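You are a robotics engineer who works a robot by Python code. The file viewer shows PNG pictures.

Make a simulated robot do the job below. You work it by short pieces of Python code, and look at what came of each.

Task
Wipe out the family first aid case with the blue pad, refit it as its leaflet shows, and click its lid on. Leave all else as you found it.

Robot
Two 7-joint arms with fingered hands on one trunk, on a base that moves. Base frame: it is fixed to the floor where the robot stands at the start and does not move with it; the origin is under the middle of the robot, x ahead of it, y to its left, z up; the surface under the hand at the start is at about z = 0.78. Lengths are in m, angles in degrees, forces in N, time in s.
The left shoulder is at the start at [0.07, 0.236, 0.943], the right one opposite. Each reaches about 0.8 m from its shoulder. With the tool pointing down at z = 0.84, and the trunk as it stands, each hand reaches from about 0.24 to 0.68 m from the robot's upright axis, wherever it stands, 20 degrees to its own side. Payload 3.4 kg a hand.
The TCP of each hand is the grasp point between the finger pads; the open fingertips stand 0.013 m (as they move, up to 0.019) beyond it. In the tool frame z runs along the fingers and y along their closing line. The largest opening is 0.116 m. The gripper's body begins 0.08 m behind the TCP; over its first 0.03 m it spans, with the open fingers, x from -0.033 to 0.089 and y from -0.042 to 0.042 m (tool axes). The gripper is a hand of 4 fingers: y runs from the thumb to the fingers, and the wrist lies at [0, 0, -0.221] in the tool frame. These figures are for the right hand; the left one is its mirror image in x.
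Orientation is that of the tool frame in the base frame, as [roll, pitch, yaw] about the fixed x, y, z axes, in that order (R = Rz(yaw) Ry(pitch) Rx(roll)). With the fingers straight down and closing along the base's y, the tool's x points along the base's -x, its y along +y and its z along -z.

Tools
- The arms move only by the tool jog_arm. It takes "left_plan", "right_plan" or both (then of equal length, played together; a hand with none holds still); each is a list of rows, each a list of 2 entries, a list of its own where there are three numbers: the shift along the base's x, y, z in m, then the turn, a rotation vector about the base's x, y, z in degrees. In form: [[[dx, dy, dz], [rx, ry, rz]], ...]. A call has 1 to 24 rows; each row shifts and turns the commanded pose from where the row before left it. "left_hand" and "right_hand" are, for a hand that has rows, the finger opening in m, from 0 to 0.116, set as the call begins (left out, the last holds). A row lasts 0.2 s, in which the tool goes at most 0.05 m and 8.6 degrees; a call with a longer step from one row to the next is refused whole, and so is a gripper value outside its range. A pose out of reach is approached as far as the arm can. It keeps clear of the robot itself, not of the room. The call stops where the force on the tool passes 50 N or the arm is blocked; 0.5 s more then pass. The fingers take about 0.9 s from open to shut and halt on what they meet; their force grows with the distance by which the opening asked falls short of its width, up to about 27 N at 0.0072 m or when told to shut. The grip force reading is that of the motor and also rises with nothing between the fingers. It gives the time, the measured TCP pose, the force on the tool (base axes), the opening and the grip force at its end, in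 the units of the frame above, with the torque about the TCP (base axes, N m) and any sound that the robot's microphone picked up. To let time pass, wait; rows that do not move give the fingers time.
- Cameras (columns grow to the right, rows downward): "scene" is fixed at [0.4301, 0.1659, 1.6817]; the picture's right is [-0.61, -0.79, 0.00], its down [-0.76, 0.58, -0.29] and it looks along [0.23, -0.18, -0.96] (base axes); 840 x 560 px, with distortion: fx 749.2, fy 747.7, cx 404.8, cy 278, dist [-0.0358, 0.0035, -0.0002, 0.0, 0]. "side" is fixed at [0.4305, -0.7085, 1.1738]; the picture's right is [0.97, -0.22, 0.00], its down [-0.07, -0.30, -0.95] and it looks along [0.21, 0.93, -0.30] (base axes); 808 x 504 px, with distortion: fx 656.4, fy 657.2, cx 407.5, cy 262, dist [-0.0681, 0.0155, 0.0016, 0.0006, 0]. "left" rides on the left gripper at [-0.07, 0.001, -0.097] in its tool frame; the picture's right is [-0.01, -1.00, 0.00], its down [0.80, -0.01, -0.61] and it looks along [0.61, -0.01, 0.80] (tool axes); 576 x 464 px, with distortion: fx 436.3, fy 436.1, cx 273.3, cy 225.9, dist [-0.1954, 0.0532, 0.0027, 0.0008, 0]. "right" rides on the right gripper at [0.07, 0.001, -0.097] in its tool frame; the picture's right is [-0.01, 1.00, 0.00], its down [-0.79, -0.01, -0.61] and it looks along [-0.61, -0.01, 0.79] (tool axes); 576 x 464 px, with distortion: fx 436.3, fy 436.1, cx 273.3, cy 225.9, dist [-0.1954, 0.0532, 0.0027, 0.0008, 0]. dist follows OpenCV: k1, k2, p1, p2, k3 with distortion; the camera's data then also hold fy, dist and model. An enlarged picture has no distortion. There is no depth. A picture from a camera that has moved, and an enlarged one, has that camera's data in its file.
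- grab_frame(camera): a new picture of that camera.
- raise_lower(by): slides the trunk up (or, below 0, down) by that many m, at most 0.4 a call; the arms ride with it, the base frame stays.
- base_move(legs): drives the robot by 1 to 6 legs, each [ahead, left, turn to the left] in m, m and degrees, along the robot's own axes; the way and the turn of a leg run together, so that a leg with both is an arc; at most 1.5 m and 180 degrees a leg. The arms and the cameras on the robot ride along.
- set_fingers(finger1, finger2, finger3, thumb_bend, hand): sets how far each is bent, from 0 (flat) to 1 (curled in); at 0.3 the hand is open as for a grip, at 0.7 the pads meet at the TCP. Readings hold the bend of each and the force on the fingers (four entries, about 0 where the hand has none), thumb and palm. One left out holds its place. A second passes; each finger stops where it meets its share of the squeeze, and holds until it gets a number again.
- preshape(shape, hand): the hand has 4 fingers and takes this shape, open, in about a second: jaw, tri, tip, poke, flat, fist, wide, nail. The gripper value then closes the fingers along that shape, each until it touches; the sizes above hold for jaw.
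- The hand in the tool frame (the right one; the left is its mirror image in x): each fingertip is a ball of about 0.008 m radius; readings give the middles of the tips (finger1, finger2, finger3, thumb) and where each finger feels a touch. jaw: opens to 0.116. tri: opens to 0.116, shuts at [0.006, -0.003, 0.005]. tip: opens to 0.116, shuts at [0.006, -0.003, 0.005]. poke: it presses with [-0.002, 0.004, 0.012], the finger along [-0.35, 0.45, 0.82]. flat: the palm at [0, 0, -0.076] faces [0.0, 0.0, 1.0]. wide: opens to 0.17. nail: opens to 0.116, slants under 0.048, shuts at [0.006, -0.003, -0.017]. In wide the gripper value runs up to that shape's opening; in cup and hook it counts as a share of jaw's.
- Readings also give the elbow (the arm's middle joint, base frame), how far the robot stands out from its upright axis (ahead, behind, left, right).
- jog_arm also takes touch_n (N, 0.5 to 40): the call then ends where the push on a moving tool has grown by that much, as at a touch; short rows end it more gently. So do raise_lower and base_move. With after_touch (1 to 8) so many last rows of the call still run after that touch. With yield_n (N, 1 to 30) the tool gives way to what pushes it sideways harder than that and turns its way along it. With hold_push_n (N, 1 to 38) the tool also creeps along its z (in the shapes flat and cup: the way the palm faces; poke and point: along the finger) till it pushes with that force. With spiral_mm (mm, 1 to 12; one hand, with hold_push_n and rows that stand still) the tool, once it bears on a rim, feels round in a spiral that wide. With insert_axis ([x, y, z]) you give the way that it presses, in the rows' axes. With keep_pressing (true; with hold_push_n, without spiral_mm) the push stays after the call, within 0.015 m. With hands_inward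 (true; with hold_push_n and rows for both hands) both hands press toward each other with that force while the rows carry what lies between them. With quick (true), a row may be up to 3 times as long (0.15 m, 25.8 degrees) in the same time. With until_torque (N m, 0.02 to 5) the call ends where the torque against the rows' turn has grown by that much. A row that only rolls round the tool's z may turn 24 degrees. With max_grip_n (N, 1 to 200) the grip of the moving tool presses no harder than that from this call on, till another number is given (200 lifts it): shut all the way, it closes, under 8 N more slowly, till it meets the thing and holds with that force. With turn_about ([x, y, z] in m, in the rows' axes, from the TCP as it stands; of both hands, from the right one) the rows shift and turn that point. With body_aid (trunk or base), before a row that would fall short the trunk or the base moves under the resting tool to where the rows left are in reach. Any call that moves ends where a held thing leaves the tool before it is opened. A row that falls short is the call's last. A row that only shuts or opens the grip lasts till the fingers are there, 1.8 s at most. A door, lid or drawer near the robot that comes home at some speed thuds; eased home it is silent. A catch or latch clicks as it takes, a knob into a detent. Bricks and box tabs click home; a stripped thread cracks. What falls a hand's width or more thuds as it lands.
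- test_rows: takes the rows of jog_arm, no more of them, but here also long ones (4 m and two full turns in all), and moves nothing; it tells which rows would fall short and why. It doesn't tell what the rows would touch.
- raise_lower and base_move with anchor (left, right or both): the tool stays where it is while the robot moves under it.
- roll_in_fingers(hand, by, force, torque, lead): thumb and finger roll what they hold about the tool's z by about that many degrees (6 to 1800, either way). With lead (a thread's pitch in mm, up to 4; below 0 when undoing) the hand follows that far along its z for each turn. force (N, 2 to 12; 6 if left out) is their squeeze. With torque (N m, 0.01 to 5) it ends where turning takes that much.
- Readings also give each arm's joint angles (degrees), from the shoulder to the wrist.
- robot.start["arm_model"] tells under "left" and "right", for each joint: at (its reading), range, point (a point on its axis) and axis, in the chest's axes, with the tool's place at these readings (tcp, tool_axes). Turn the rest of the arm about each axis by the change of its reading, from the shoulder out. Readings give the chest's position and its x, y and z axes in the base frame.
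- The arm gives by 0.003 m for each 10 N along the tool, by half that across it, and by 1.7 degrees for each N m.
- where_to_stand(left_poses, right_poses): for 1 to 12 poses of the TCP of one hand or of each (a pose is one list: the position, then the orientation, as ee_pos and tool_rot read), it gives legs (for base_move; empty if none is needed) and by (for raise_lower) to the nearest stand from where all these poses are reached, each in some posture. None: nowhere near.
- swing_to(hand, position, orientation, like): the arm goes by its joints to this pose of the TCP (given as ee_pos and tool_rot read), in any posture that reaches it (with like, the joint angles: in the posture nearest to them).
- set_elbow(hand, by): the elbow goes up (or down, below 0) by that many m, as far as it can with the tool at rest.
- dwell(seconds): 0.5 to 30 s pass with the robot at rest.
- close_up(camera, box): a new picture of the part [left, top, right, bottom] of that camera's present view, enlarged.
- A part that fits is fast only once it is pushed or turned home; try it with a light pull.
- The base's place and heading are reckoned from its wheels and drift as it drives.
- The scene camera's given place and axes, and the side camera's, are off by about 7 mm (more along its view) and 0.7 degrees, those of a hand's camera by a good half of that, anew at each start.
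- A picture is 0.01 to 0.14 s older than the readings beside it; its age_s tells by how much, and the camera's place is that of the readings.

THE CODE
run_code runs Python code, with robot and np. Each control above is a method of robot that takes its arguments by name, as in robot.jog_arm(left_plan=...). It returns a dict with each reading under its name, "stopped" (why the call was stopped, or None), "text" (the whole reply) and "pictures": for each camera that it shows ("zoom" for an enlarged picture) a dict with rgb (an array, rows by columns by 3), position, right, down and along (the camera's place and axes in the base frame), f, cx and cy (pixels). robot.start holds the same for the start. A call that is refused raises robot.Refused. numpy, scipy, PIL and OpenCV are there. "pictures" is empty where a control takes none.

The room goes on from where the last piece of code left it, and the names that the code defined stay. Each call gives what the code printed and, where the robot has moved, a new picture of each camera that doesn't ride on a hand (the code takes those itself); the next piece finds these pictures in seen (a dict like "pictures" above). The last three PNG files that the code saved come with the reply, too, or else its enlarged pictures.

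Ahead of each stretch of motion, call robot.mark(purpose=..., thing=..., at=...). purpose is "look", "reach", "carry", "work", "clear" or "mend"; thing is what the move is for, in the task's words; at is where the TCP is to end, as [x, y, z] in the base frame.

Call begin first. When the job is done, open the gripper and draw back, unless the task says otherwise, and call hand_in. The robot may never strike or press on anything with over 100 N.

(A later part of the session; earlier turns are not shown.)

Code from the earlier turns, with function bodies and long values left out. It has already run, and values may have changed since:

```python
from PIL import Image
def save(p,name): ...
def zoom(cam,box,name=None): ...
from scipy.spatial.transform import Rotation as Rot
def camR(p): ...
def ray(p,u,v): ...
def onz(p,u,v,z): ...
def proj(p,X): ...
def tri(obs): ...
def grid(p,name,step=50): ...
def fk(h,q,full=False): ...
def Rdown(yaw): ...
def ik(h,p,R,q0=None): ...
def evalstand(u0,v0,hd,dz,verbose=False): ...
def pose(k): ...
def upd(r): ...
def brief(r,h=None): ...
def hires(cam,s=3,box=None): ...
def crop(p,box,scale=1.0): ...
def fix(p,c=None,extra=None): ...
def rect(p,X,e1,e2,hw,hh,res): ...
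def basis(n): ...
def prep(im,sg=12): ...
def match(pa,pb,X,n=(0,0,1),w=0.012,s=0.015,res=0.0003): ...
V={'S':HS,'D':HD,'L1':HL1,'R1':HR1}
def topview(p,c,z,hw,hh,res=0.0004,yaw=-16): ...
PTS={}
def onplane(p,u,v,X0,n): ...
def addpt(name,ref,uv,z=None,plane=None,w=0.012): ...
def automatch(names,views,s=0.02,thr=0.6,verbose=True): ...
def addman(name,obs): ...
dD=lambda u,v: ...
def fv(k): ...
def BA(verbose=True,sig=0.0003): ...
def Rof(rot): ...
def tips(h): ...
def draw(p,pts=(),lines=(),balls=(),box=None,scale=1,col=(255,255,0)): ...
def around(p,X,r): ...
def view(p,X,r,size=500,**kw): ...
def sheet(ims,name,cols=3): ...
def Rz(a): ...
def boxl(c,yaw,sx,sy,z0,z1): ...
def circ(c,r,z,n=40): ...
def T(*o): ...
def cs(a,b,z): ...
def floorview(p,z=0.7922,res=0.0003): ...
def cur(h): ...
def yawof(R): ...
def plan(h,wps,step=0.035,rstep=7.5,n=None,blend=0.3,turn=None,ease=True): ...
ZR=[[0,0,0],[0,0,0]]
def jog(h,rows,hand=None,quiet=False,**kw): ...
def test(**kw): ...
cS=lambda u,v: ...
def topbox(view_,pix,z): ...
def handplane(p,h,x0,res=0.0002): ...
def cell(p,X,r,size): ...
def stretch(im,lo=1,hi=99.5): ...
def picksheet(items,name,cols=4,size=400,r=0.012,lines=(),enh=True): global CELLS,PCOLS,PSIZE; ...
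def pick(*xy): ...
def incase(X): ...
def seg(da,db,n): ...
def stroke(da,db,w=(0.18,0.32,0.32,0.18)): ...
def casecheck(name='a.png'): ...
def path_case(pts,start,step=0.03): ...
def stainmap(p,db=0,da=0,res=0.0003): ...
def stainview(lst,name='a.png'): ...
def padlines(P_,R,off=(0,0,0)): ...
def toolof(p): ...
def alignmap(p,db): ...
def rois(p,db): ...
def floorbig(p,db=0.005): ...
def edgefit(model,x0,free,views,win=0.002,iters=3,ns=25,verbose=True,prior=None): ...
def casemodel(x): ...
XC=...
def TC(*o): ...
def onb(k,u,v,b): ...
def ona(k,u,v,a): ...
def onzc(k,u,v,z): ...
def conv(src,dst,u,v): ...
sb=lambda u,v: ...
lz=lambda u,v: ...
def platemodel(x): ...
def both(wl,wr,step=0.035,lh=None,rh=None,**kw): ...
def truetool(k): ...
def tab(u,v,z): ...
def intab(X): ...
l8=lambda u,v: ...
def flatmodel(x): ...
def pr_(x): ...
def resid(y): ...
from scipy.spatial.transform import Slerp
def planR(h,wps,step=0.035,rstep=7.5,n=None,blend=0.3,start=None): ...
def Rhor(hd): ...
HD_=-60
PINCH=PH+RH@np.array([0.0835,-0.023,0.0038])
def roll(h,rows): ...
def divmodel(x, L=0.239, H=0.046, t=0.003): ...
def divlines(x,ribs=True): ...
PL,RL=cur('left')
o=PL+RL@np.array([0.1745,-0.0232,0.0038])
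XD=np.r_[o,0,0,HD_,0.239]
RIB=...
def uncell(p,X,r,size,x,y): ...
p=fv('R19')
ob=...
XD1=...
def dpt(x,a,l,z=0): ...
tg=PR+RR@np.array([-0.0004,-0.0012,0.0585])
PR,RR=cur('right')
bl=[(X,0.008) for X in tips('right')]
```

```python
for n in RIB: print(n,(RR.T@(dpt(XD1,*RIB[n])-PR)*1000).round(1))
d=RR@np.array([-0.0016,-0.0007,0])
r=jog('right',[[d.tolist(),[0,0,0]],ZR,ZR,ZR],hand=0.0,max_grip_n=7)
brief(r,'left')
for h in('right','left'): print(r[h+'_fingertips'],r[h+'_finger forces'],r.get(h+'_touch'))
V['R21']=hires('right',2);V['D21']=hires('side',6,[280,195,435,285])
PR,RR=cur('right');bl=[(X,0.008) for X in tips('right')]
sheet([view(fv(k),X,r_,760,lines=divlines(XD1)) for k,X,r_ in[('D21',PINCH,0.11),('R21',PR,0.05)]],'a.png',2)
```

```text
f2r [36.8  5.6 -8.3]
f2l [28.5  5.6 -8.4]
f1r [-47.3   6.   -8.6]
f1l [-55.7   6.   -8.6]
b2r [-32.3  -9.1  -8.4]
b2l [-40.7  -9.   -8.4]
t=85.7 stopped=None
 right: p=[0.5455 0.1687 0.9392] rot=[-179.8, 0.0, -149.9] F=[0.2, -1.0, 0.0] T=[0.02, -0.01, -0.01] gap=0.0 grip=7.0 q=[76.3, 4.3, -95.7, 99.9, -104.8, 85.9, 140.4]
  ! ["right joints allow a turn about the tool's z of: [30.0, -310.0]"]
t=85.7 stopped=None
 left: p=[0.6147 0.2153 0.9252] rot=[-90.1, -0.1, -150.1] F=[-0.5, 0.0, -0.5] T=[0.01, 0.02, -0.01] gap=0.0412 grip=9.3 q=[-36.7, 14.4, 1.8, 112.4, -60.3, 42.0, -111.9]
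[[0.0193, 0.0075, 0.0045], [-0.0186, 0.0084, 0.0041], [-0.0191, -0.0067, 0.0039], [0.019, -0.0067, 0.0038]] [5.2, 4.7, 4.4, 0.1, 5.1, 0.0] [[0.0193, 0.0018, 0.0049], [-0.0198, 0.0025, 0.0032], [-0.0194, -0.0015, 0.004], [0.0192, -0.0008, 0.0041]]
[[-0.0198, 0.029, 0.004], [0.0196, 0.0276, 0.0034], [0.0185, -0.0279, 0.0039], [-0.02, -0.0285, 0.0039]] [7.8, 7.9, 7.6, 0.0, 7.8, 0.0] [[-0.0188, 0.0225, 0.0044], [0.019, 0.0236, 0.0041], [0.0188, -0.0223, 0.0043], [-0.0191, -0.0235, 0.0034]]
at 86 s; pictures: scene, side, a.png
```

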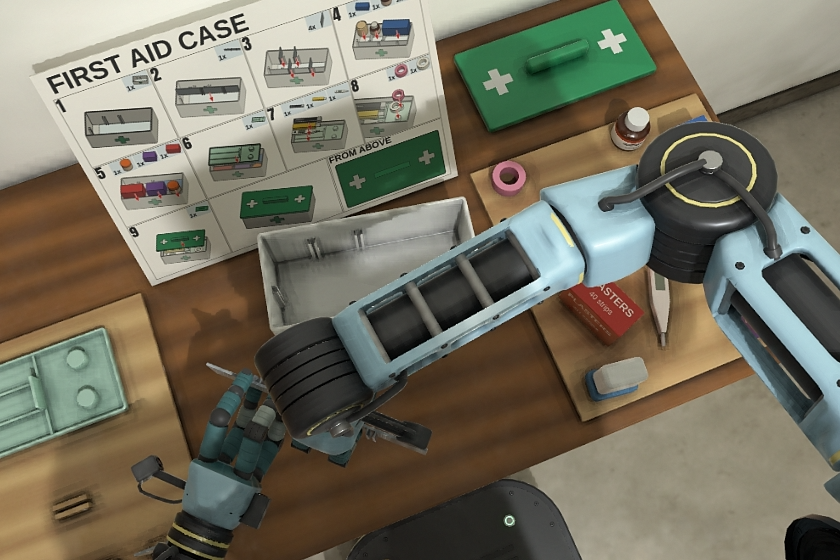

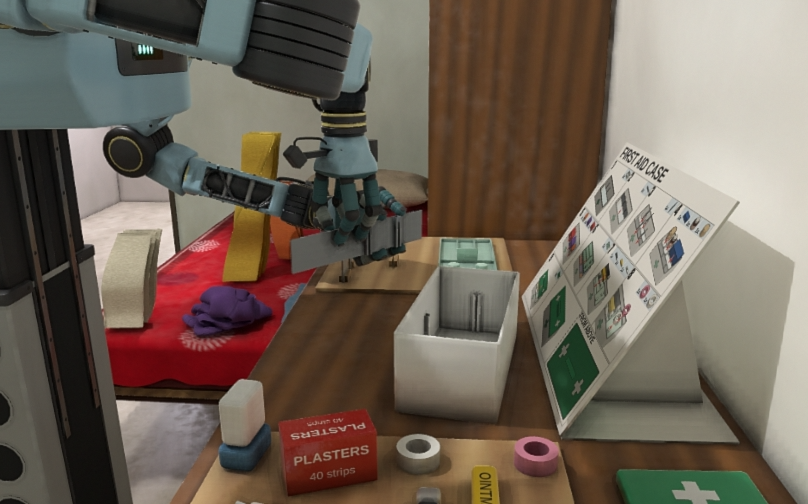

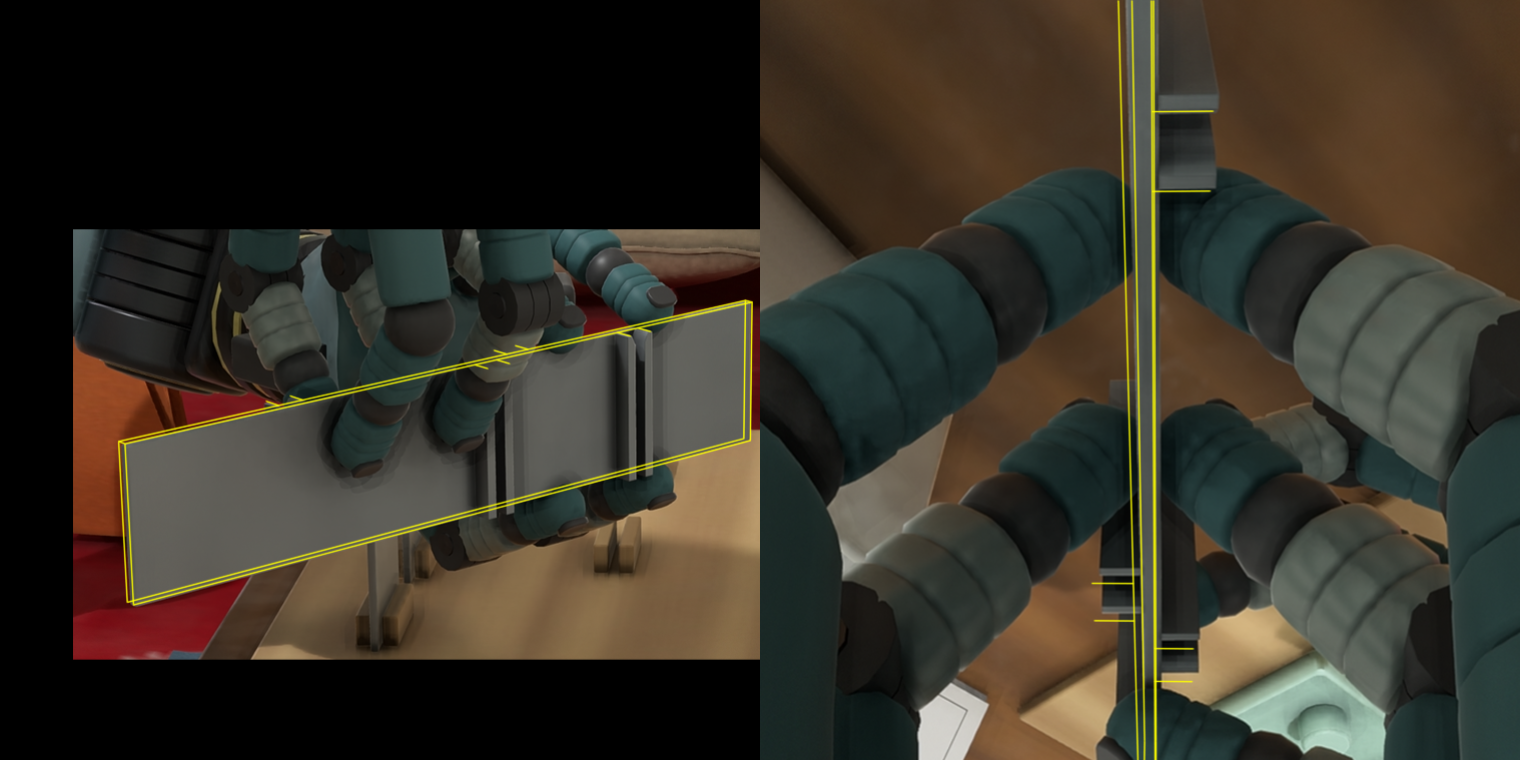

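```python
r=jog('left',[ZR]*6,hand=0.054);brief(r,'right');print(r['right_fingertips'],r['right_finger forces'],r['left_finger forces'])
D22=hires('side',6,[280,195,435,285])
def fitD(D,x0): return edgefit(divmodel,x0,[0,1,2,3],[(fix(D),[('tF',0.02,0.2),('tF',0.88,0.98),('bB',0.02,0.35),('bB',0.88,0.98),'RF','LB'])],win=0.003,iters=3,ns=12,prior=[.002,.002,1,10,1,1,1])
xa=fitD(V['D21'],XD1);xb=fitD(D22,XD1);print(xa,xb)
sheet([view(fix(D),PINCH,0.11,760,lines=divlines(XD1)) for D in(V['D21'],D22)],'a.png',2)
```

```text
t=87.6 stopped=None
 left: p=[0.6146 0.2153 0.9253] rot=[-90.1, -0.2, -150.1] F=[0.4, 0.1, -0.4] T=[0.01, -0.01, 0.02] gap=0.0541 grip=0.1 q=[-36.7, 14.4, 1.8, 112.4, -60.3, 42.0, -111.9]
  ! ["left joints allow a turn about the tool's z of: [60.0, -360.0]"]
t=87.6 stopped=None
 right: p=[0.5455 0.1687 0.9391] rot=[-179.8, 0.0, -149.9] F=[0.1, 0.1, 0.0] T=[0.0, 0.0, -0.01] gap=0.0002 grip=6.9 q=[76.3, 4.3, -95.7, 99.9, -104.8, 85.9, 140.4]
[[0.019, 0.0072, 0.0054], [-0.0186, 0.0084, 0.0041], [-0.0191, -0.0067, 0.0039], [0.019, -0.0067, 0.0038]] [6.7, 5.6, 5.5, 0.0, 6.7, 0.0] [0.0, 0.0, 0.0, 0.0, 0.0, 0.0]
{'si:tF': (24, -0.01, 0.05), 'si:bB': (24, 0.03, 0.06), 'si:RF': (12, -0.0, 0.02), 'si:LB': (12, -0.03, 0.07)}
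{'si:tF': (24, -0.05, 0.03), 'si:bB': (24, 0.05, 0.04), 'si:RF': (12, -0.06, 0.11), 'si:LB': (12, 0.07, 0.15)}
[  0.4663   0.1254   0.9456   0.3974   0.5931 -59.6336   0.2378] [  0.4659   0.1208   0.9475   0.2099   0.5931 -59.6336   0.2378]
at 88 s; pictures: scene, side, a.png
```

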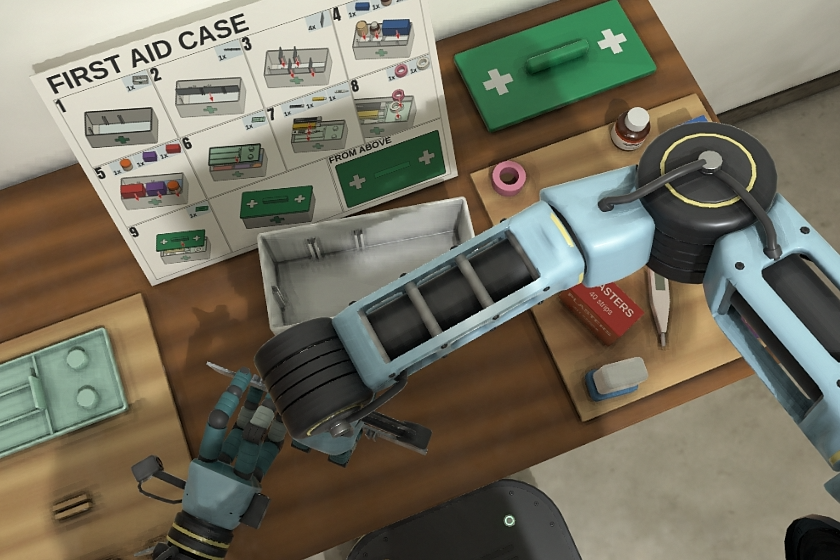

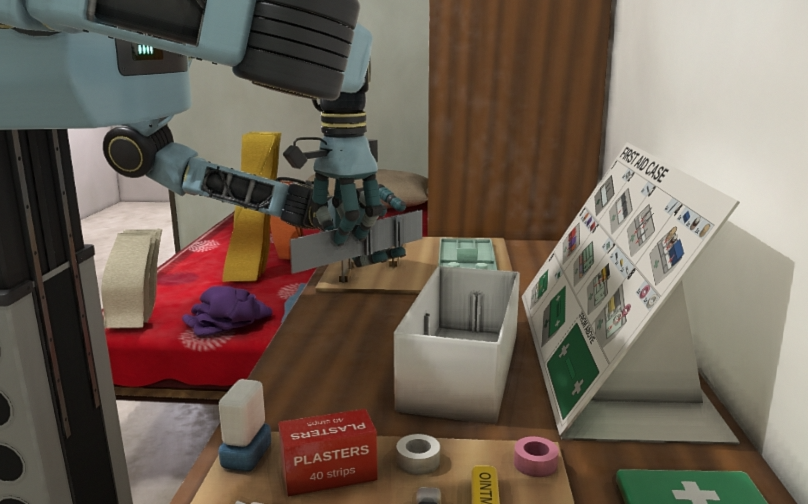

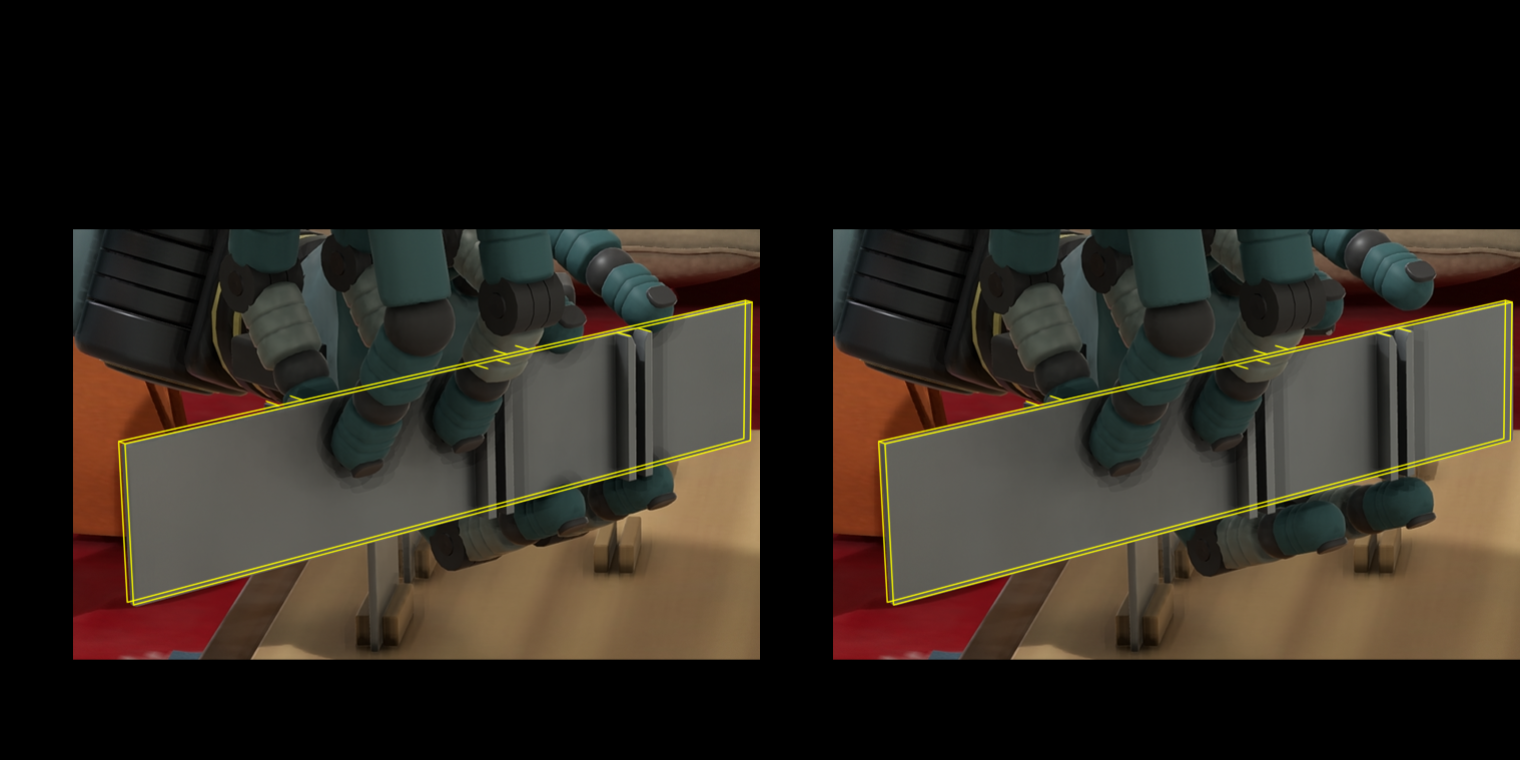

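```python
PR,RR=cur('right');PL,RL=cur('left')
# divider in the right tool frame (from the fits)
XD2=XD1.copy()
Ptrue=PR+RR@np.array([0.0008,0.0004,0])
DO=RR.T@(np.array(XD2[:3])-Ptrue);DR=RR.T@Rot.from_euler('xyz',XD2[3:6],degrees=True).as_matrix();print(DO,Rot.from_matrix(DR).as_euler('xyz',degrees=True))
XC=edgefit(casemodel,XC,[0,1,2,3,4,5,6],[(fv('S12'),['oB','oL','oR','iF']),(fv('D12'),['oL','oF','iR','iB'])],win=0.002);print(XC)
CC=np.array([XC[0],XC[1],0]);CY=XC[2]
def divtarget(zbot):
    Rw=Rz(CY);ow=cs(0.0003,-0.119,zbot+0.046)
    Rt=Rw@DR.T;return ow-Rt@DO,Rt
Pt_,Rt_=divtarget(0.888);print(Pt_,incase(Pt_),Rot.from_matrix(Rt_).as_euler('xyz',degrees=True))
S1=(PTS['s1TR']['X']+PTS['s1TL']['X'])/2;print(S1,intab(S1))
wl=[(PL-RL[:,2]*0.04,RL),(tab(0.47,0.50,0.93),Slerp([0,1],Rot.from_matrix([RL,Rdown(253)]))(0.6).as_matrix()),(S1+[0,0,0.055],Rdown(253))]
pl=planR('left',wl,step=0.03);n=len(pl)
pr=[ZR]*3+planR('right',[(Pt_+[-0.02,0.02,0.015],None if False else Slerp([0,1],Rot.from_matrix([RR,Rt_]))(0.85).as_matrix()),(Pt_,Rt_)],n=n-3)
print(n);test(left_plan=pl,right_plan=pr)
for (P_,R),(Q_,Rq) in zip(roll('left',pl),roll('right',pr)):
    c=np.array([Q_+Rq@(DO+DR@np.array([0,l,-0.046])) for l in(0,0.238)])
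    print(intab(P_).round(3),'div',intab(c[0]).round(3),intab(c[1]).round(3))
```

```text
[ 0.0917 -0.0007 -0.0083] [-179.8271   -0.7931  -90.2664]
{'sc:oB': (25, 0.06, 0.14), 'sc:oL': (25, -0.03, 0.02), 'sc:oR': (25, 0.07, 0.04), 'sc:iF': (25, -0.01, 0.03), 'si:oL': (25, 0.12, 0.08), 'si:oF': (25, 0.02, 0.07), 'si:iR': (25, -0.16, 0.02), 'si:iB': (25, -0.07, 0.05)}
[  0.6742   0.035  -27.1753   0.1181   0.248    0.0033   0.8802   0.7805]
[0.6618 0.0106 0.9254] [ 0.0001 -0.0274  0.9254] [-179.2061   -0.1692 -117.4417]
[0.573  0.4083 0.8344] [0.4382 0.5505 0.8344]
16
left hand would fall short: row 9, 10, 11, 12 (row 9: joint 4 at its end (1 is at the shoulder); short by 0.007 m and 5.0 degrees; another posture of the arm reaches the last pose; with body_aid the robot looks for a place from which the rows are in reach)
left fingertips at the last pose, as now bent (base frame): [[0.544, 0.436, 0.885], [0.533, 0.4, 0.885], [0.6, 0.379, 0.885], [0.611, 0.416, 0.885]]
right fingertips at the last pose, as now bent (base frame): [[0.646, -0.003, 0.92], [0.663, 0.031, 0.921], [0.676, 0.024, 0.921], [0.659, -0.01, 0.921]]
[0.519 0.388 0.925] div [0.415 0.246 0.901] [0.579 0.419 0.902]
[0.502 0.409 0.926] div [0.415 0.246 0.901] [0.579 0.419 0.902]
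[0.498 0.417 0.926] div [0.415 0.246 0.901] [0.579 0.419 0.902]
[0.494 0.429 0.927] div [0.424 0.238 0.901] [0.584 0.415 0.902]
[0.49  0.441 0.927] div [0.441 0.224 0.902] [0.591 0.409 0.902]
[0.486 0.453 0.928] div [0.458 0.211 0.902] [0.599 0.403 0.902]
[0.482 0.464 0.928] div [0.475 0.198 0.902] [0.606 0.396 0.903]
[0.478 0.476 0.929] div [0.492 0.185 0.902] [0.614 0.389 0.903]
[0.474 0.487 0.929] div [0.509 0.172 0.902] [0.621 0.382 0.903]
[0.47  0.496 0.927] div [0.526 0.159 0.902] [0.627 0.374 0.903]
[0.465 0.508 0.923] div [0.543 0.146 0.903] [0.634 0.366 0.903]
[0.458 0.519 0.915] div [0.561 0.134 0.903] [0.641 0.358 0.903]
[0.452 0.528 0.907] div [0.577 0.123 0.903] [0.645 0.351 0.903]
[0.447 0.537 0.9  ] div [0.592 0.114 0.899] [0.652 0.344 0.899]
[0.441 0.547 0.892] div [0.609 0.106 0.891] [0.659 0.338 0.891]
[0.438 0.55  0.889] div [0.616 0.103 0.888] [0.662 0.336 0.888]
at 88 s; pictures: scene, side
```

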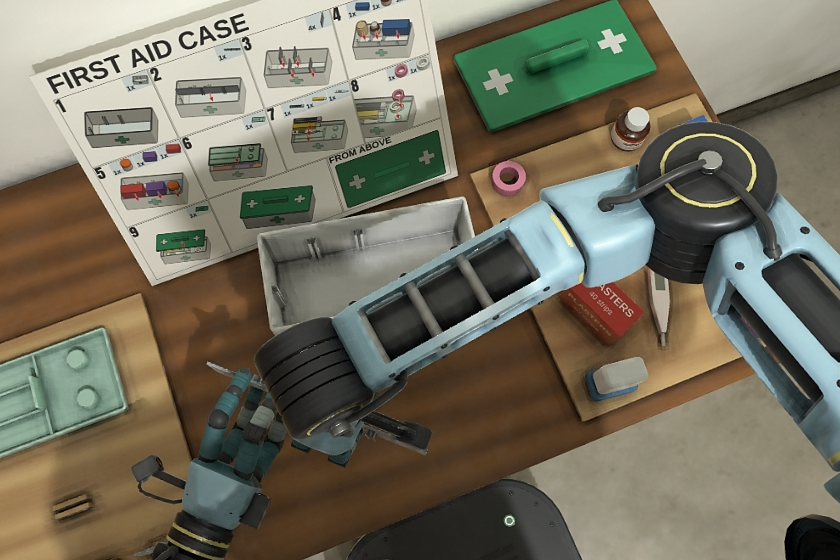

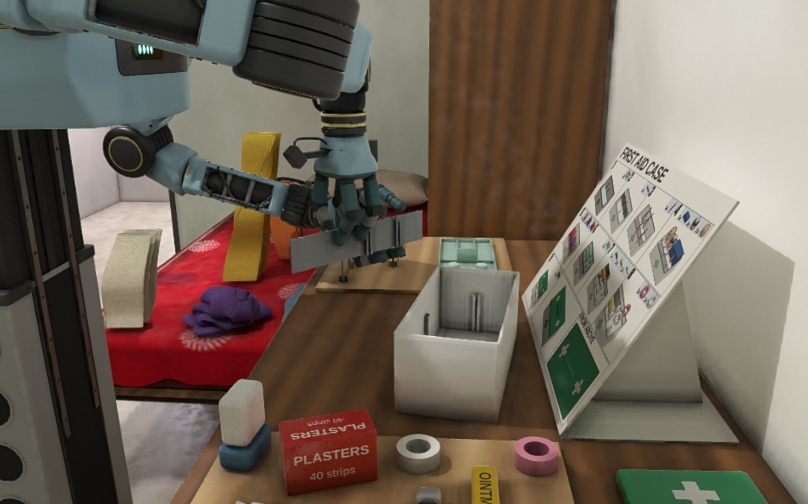

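```python
sl=Slerp([0,1],Rot.from_matrix([RL,Rdown(253)]))
wl=[(PL-RL[:,2]*0.035,RL),(tab(0.53,0.50,0.915),sl(0.35).as_matrix()),(tab(0.52,0.56,0.895),sl(0.75).as_matrix()),(S1+[0,0,0.045],Rdown(253))]
pl=planR('left',wl,step=0.03);n=len(pl)
pr=[ZR]*4+planR('right',[(Pt_+[-0.02,0.02,0.015],Slerp([0,1],Rot.from_matrix([RR,Rt_]))(0.85).as_matrix()),(Pt_,Rt_)],n=n-4)
t=robot.test_rows(left_plan=pl,right_plan=pr)['text'];print(n,t[:300])
dm=[]
for (P_,R),(Q_,Rq) in zip(roll('left',pl),roll('right',pr)):
    c=np.array([Q_+Rq@(DO+DR@np.array([0,l,z])) for l in np.linspace(0,0.238,25) for z in(0,-0.023,-0.046)])
    hp=np.array([P_+R@np.array(x) for x in[(a,b,0.004) for a in(-.019,.019) for b in(-.035,.035)]+[(-0.08,0,-0.09)]])
    dm.append(np.linalg.norm(c[:,None]-hp[None],axis=2).min())
print(np.round(dm,3))
if t.startswith('every'):
    robot.mark(purpose='carry',thing='long divider',at=cs(0,-0.027,0.823).round(3).tolist())
    r=upd(robot.jog_arm(left_plan=pl,right_plan=pr));brief(r);print(r['right_finger forces'])
    V['S23']=hires('scene',6,[245,185,500,360]);V['D23']=hires('side',6,[385,215,530,385]);V['R23']=hires('right',2)
    PR,RR=cur('right');XD=np.r_[PR+RR@DO,Rot.from_matrix(RR@DR).as_euler('xyz',degrees=True),0.238]
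    Image.fromarray(draw(fv('S23'),lines=divlines(XD))).save('a.png');Image.fromarray(draw(fv('D23'),lines=divlines(XD))).save('b.png');Image.fromarray(draw(fv('R23'),lines=divlines(XD),box=[200,0,1100,1000])).save('c.png')
```

```text
16 every row is in reach
left fingertips at the last pose, as now bent (base frame): [[0.545, 0.436, 0.875], [0.533, 0.4, 0.875], [0.6, 0.379, 0.875], [0.612, 0.416, 0.875]]
right fingertips at the last pose, as now bent (base frame): [[0.647, -0.003, 0.92], [0.663, 0.032, 0.921], [0.676, 0.025, 0.921]
[0.022 0.041 0.046 0.051 0.064 0.08  0.098 0.118 0.136 0.156 0.176 0.196 0.217 0.238 0.262 0.272]
t=91.9 stopped=None
 left: p=[0.5728 0.409  0.8804] rot=[179.9, -0.1, -107.3] F=[-0.5, -0.9, -0.1] T=[-0.01, 0.0, 0.03] gap=0.0542 grip=0.0 q=[-29.3, 60.0, 2.6, 134.5, -129.2, 88.9, 35.2]
 right: p=[0.6609 0.0104 0.9253] rot=[-179.7, -0.4, -117.5] F=[0.3, 0.2, -0.2] T=[-0.04, -0.04, 0.03] gap=0.0003 grip=6.9 q=[79.1, 19.6, -95.4, 83.5, -99.7, 80.1, 76.3]
[7.4, 5.9, 6.0, 0.0, 7.1, 0.0]
at 92 s; pictures: scene, side, a.png, b.png, c.png
```

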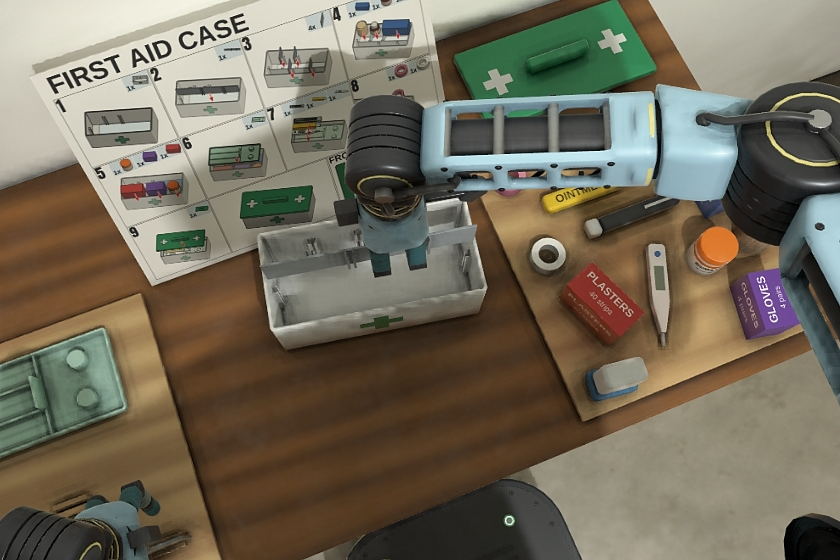

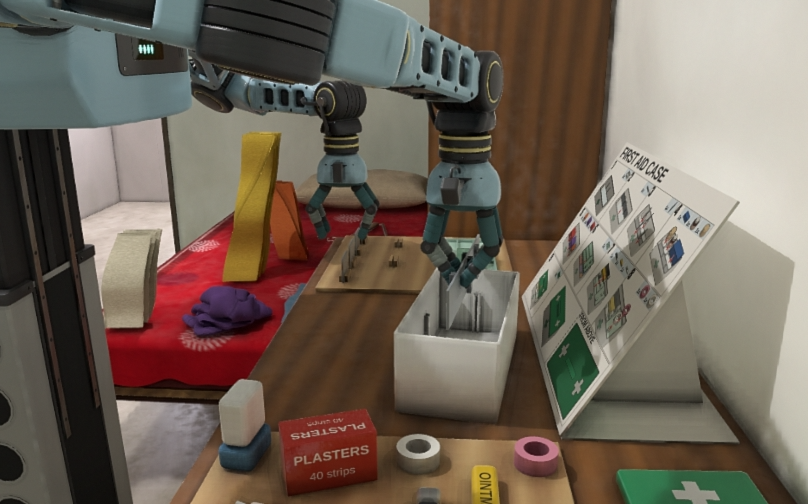

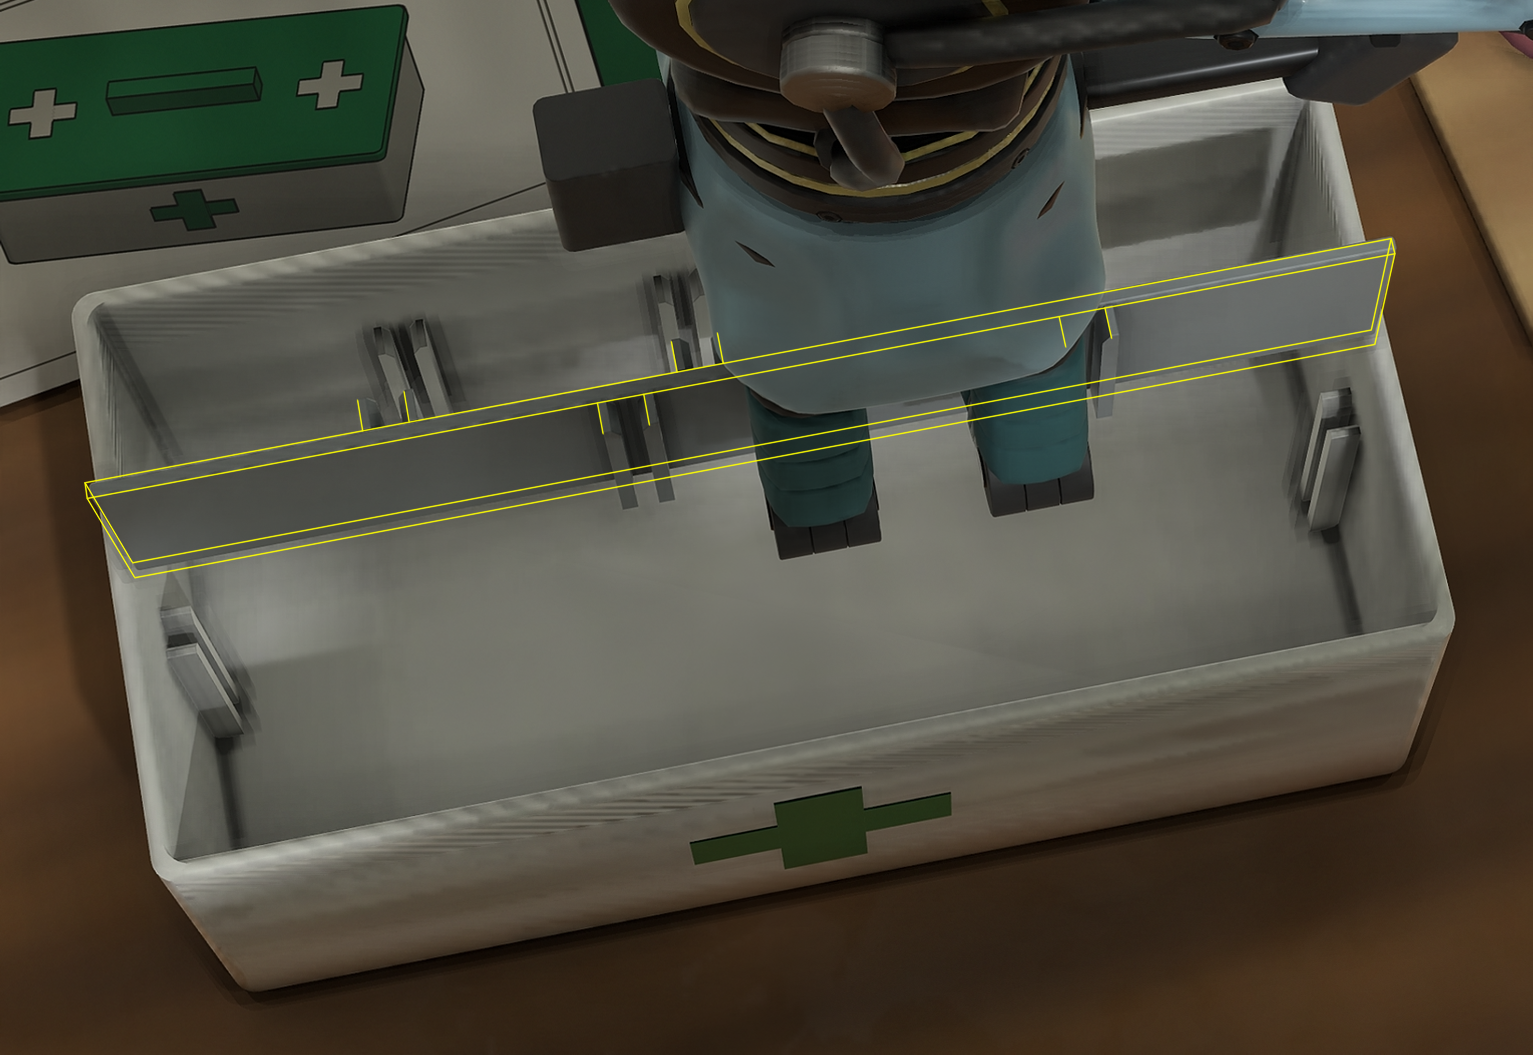

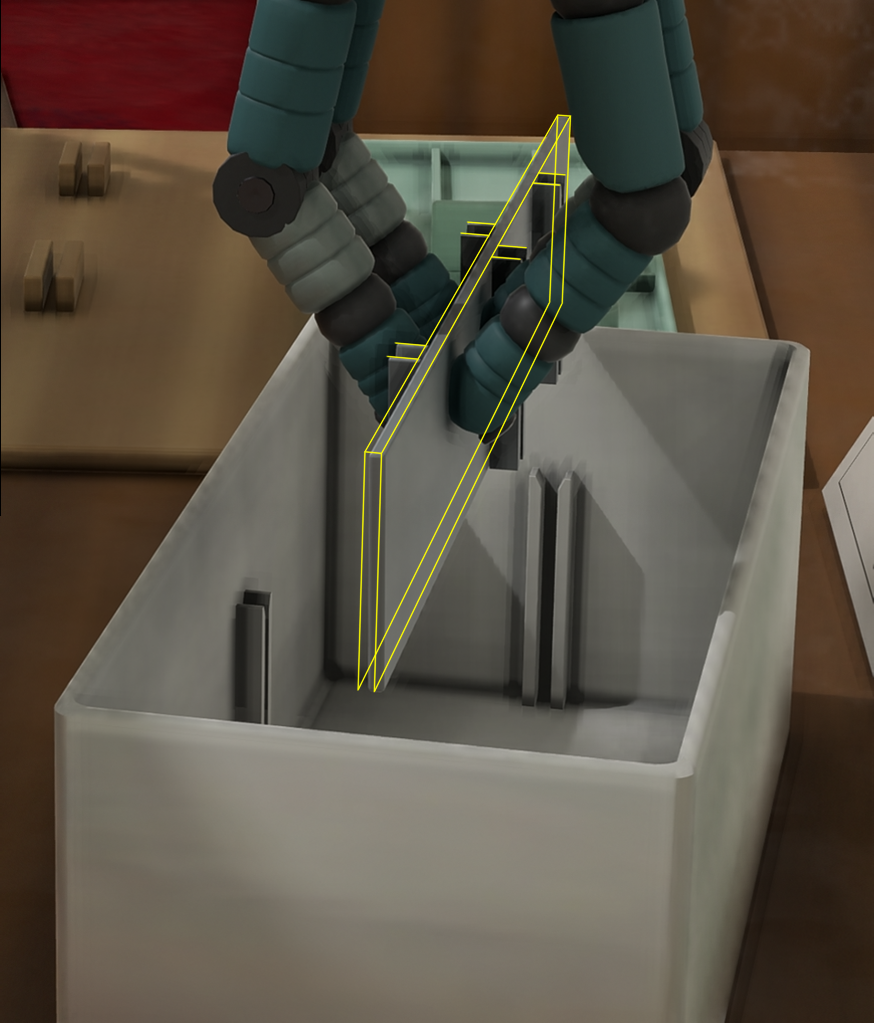

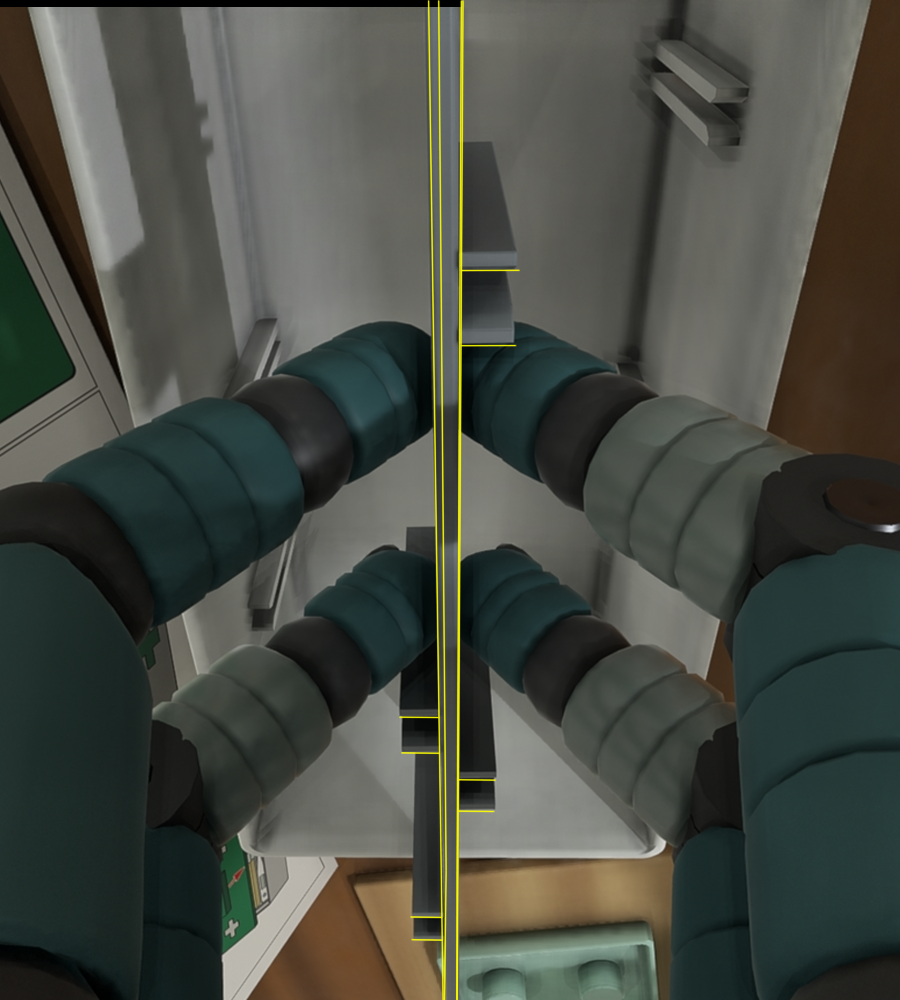

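```python
def fitlong(S,D,x0,win=0.002,dn=None):
    dn=dn or [('tF',0.02,0.15),('tB',0.02,0.25),('bB',0.02,0.35),'RF','RB',('tF',0.85,0.98),('LB',0.05,0.3)]
    x=edgefit(divmodel,x0,[0,1,2,3,4,5],[(S,[('tB',0.02,0.18),('tB',0.6,0.72),('tB',0.82,0.98),('bF',0.02,0.17),('bF',0.65,0.95),'RF','LF']),(D,dn)],win=win,iters=4,ns=10)
    print('corners (case mm):',[(incase(dpt(x,0,l,z))*1000).round(1) for z in(0,-0.046) for l in(0,0.238)],'rpy',x[3:6].round(2),CY)
    return x
x0=XD.copy();x0[4]-=1.5
XD=fitlong(fv('S23'),fv('D23'),x0)
sheet([view(fv(k),dpt(XD,0,l,-0.023),0.035,500,lines=divlines(XD)) for k in('S23','D23') for l in(0.238,0.12,0)],'a.png',3)
```

```text
{'sc:tB': (30, 0.07, 0.15), 'sc:bF': (20, -0.09, 0.08), 'sc:RF': (10, -0.12, 0.18), 'sc:LF': (10, 0.18, 0.22), 'si:tF': (20, -0.25, 0.22), 'si:tB': (10, 0.12, 0.03), 'si:bB': (10, 0.55, 0.04), 'si:RF': (10, 0.26, 0.32), 'si:RB': (10, 0.13, 0.18), 'si:LB': (10, -0.01, 0.18)}
corners (case mm): [array([   0.1, -120. ,  934.1]), array([ -0.3, 118. , 932.5]), array([   1.3, -120.3,  888.1]), array([  0.8, 117.7, 886.5])] rpy [ -0.39  -1.48 -27.06] -27.175263631012424
at 92 s; pictures: a.png
```

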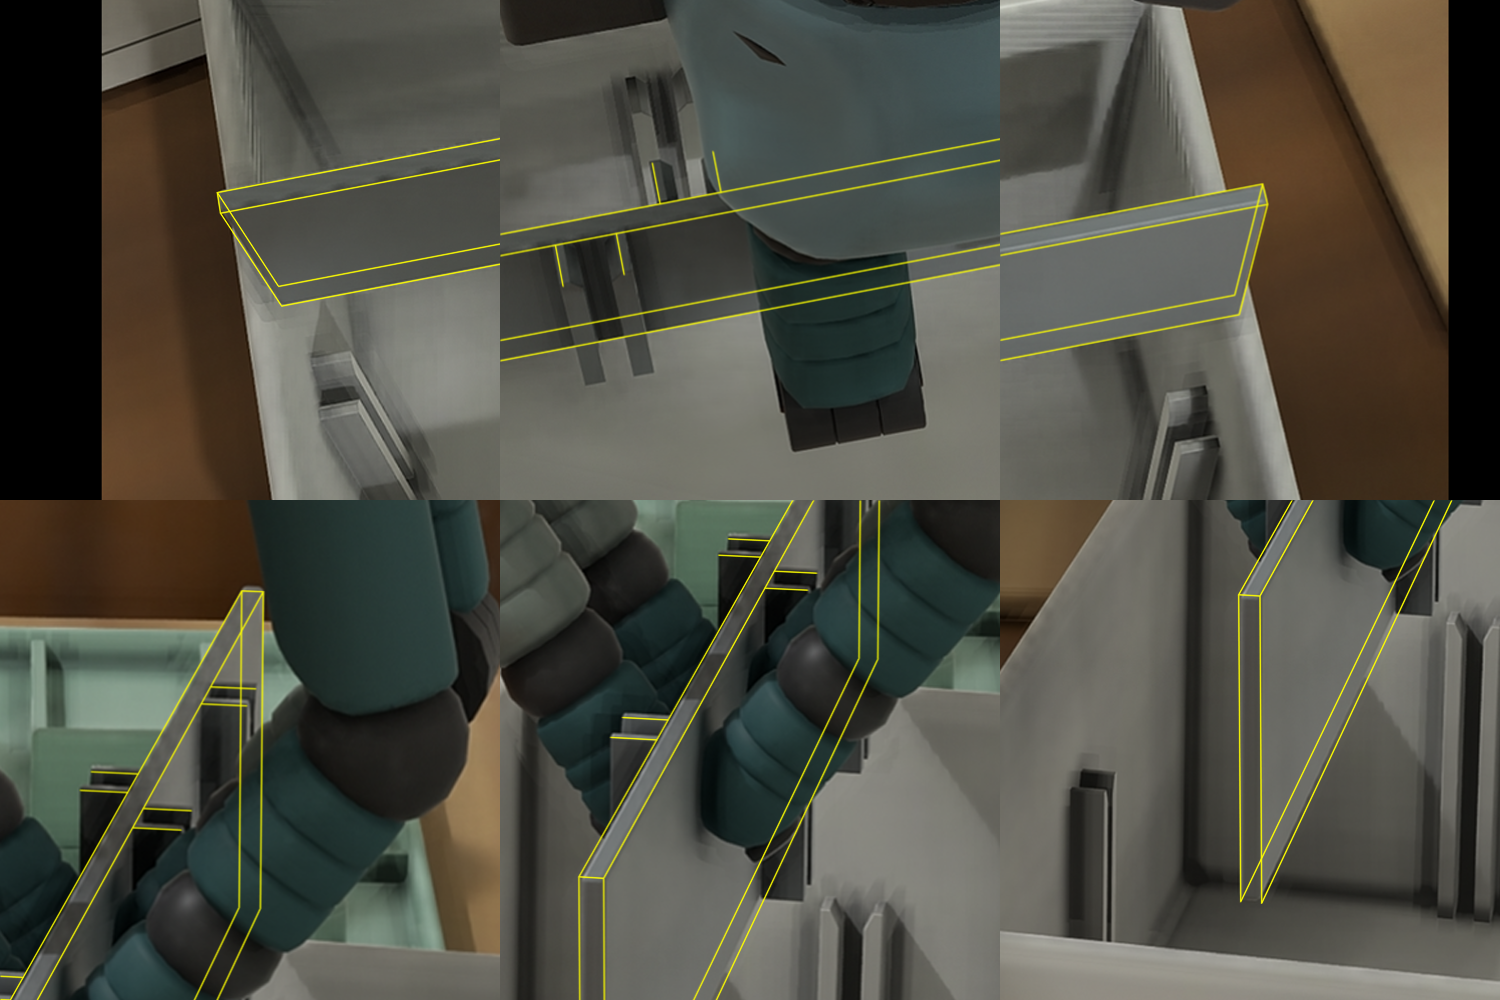

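```python
def corr(h,Xcur,Rcur,Xt,Rt):
    P_,R=cur(h);dR=Rt@Rcur.T
    return Xt+dR@(P_-Xcur),dR@R
Rc=Rot.from_euler('xyz',XD[3:6],degrees=True).as_matrix()
Pn,Rn=corr('right',np.array(XD[:3]),Rc,cs(0.0003,-0.119,0.8495+0.046),Rz(CY))
p0=cur('right')[0]
rows=planR('right',[([Pn[0],Pn[1],p0[2]-0.003],Rn)],n=1)+[[[0,0,(Pn[2]-p0[2]+0.003)*w],[0,0,0]] for w in(0.25,0.35,0.25,0.15)]
r=jog('right',rows,touch_n=3)
V['S24']=hires('scene',6,[245,185,500,360]);V['D24']=hires('side',6,[385,235,530,385])
XD=fitlong(fv('S24'),fv('D24'),np.r_[cs(0.0003,-0.119,0.8955),0,0,CY,0.238],dn=[('tF',0.02,0.15),('tB',0.02,0.25),('RF',0.05,0.4),('RB',0.05,0.4),('tF',0.85,0.98),('bB',0.4,0.9)])
sheet([view(fv(k),dpt(XD,0,l,-0.035),0.035,500,lines=divlines(XD)) for k in('S24','D24') for l in(0.238,0.12,0)],'a.png',3)
```

```text
t=94.0 stopped=None
 right: p=[0.6624 0.011  0.8881] rot=[179.0, 0.0, -117.5] F=[0.3, -0.8, 0.1] T=[-0.03, -0.01, -0.05] gap=0.0002 grip=7.6 q=[75.4, 17.9, -96.8, 78.8, -100.9, 76.6, 74.0]
  ! ["right joints allow a turn about the tool's z of: [100.0, -240.0]"]
{'sc:tB': (30, 0.0, 0.16), 'sc:bF': (20, -0.04, 0.04), 'sc:RF': (10, 0.03, 0.2), 'sc:LF': (10, -0.05, 0.42), 'si:tF': (20, -0.04, 0.09), 'si:tB': (10, 0.36, 0.28), 'si:RF': (9, 0.03, 0.16), 'si:RB': (9, 0.03, 0.07), 'si:bB': (9, 0.55, 0.37)}
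corners (case mm): [array([   1. , -119.1,  895.2]), array([ -0.7, 118.9, 896.4]), array([   0.9, -118.8,  849.2]), array([ -0.8, 119.2, 850.4])] rpy [  0.3    0.08 -26.76] -27.175263631012424
at 94 s; pictures: scene, side, a.png
```

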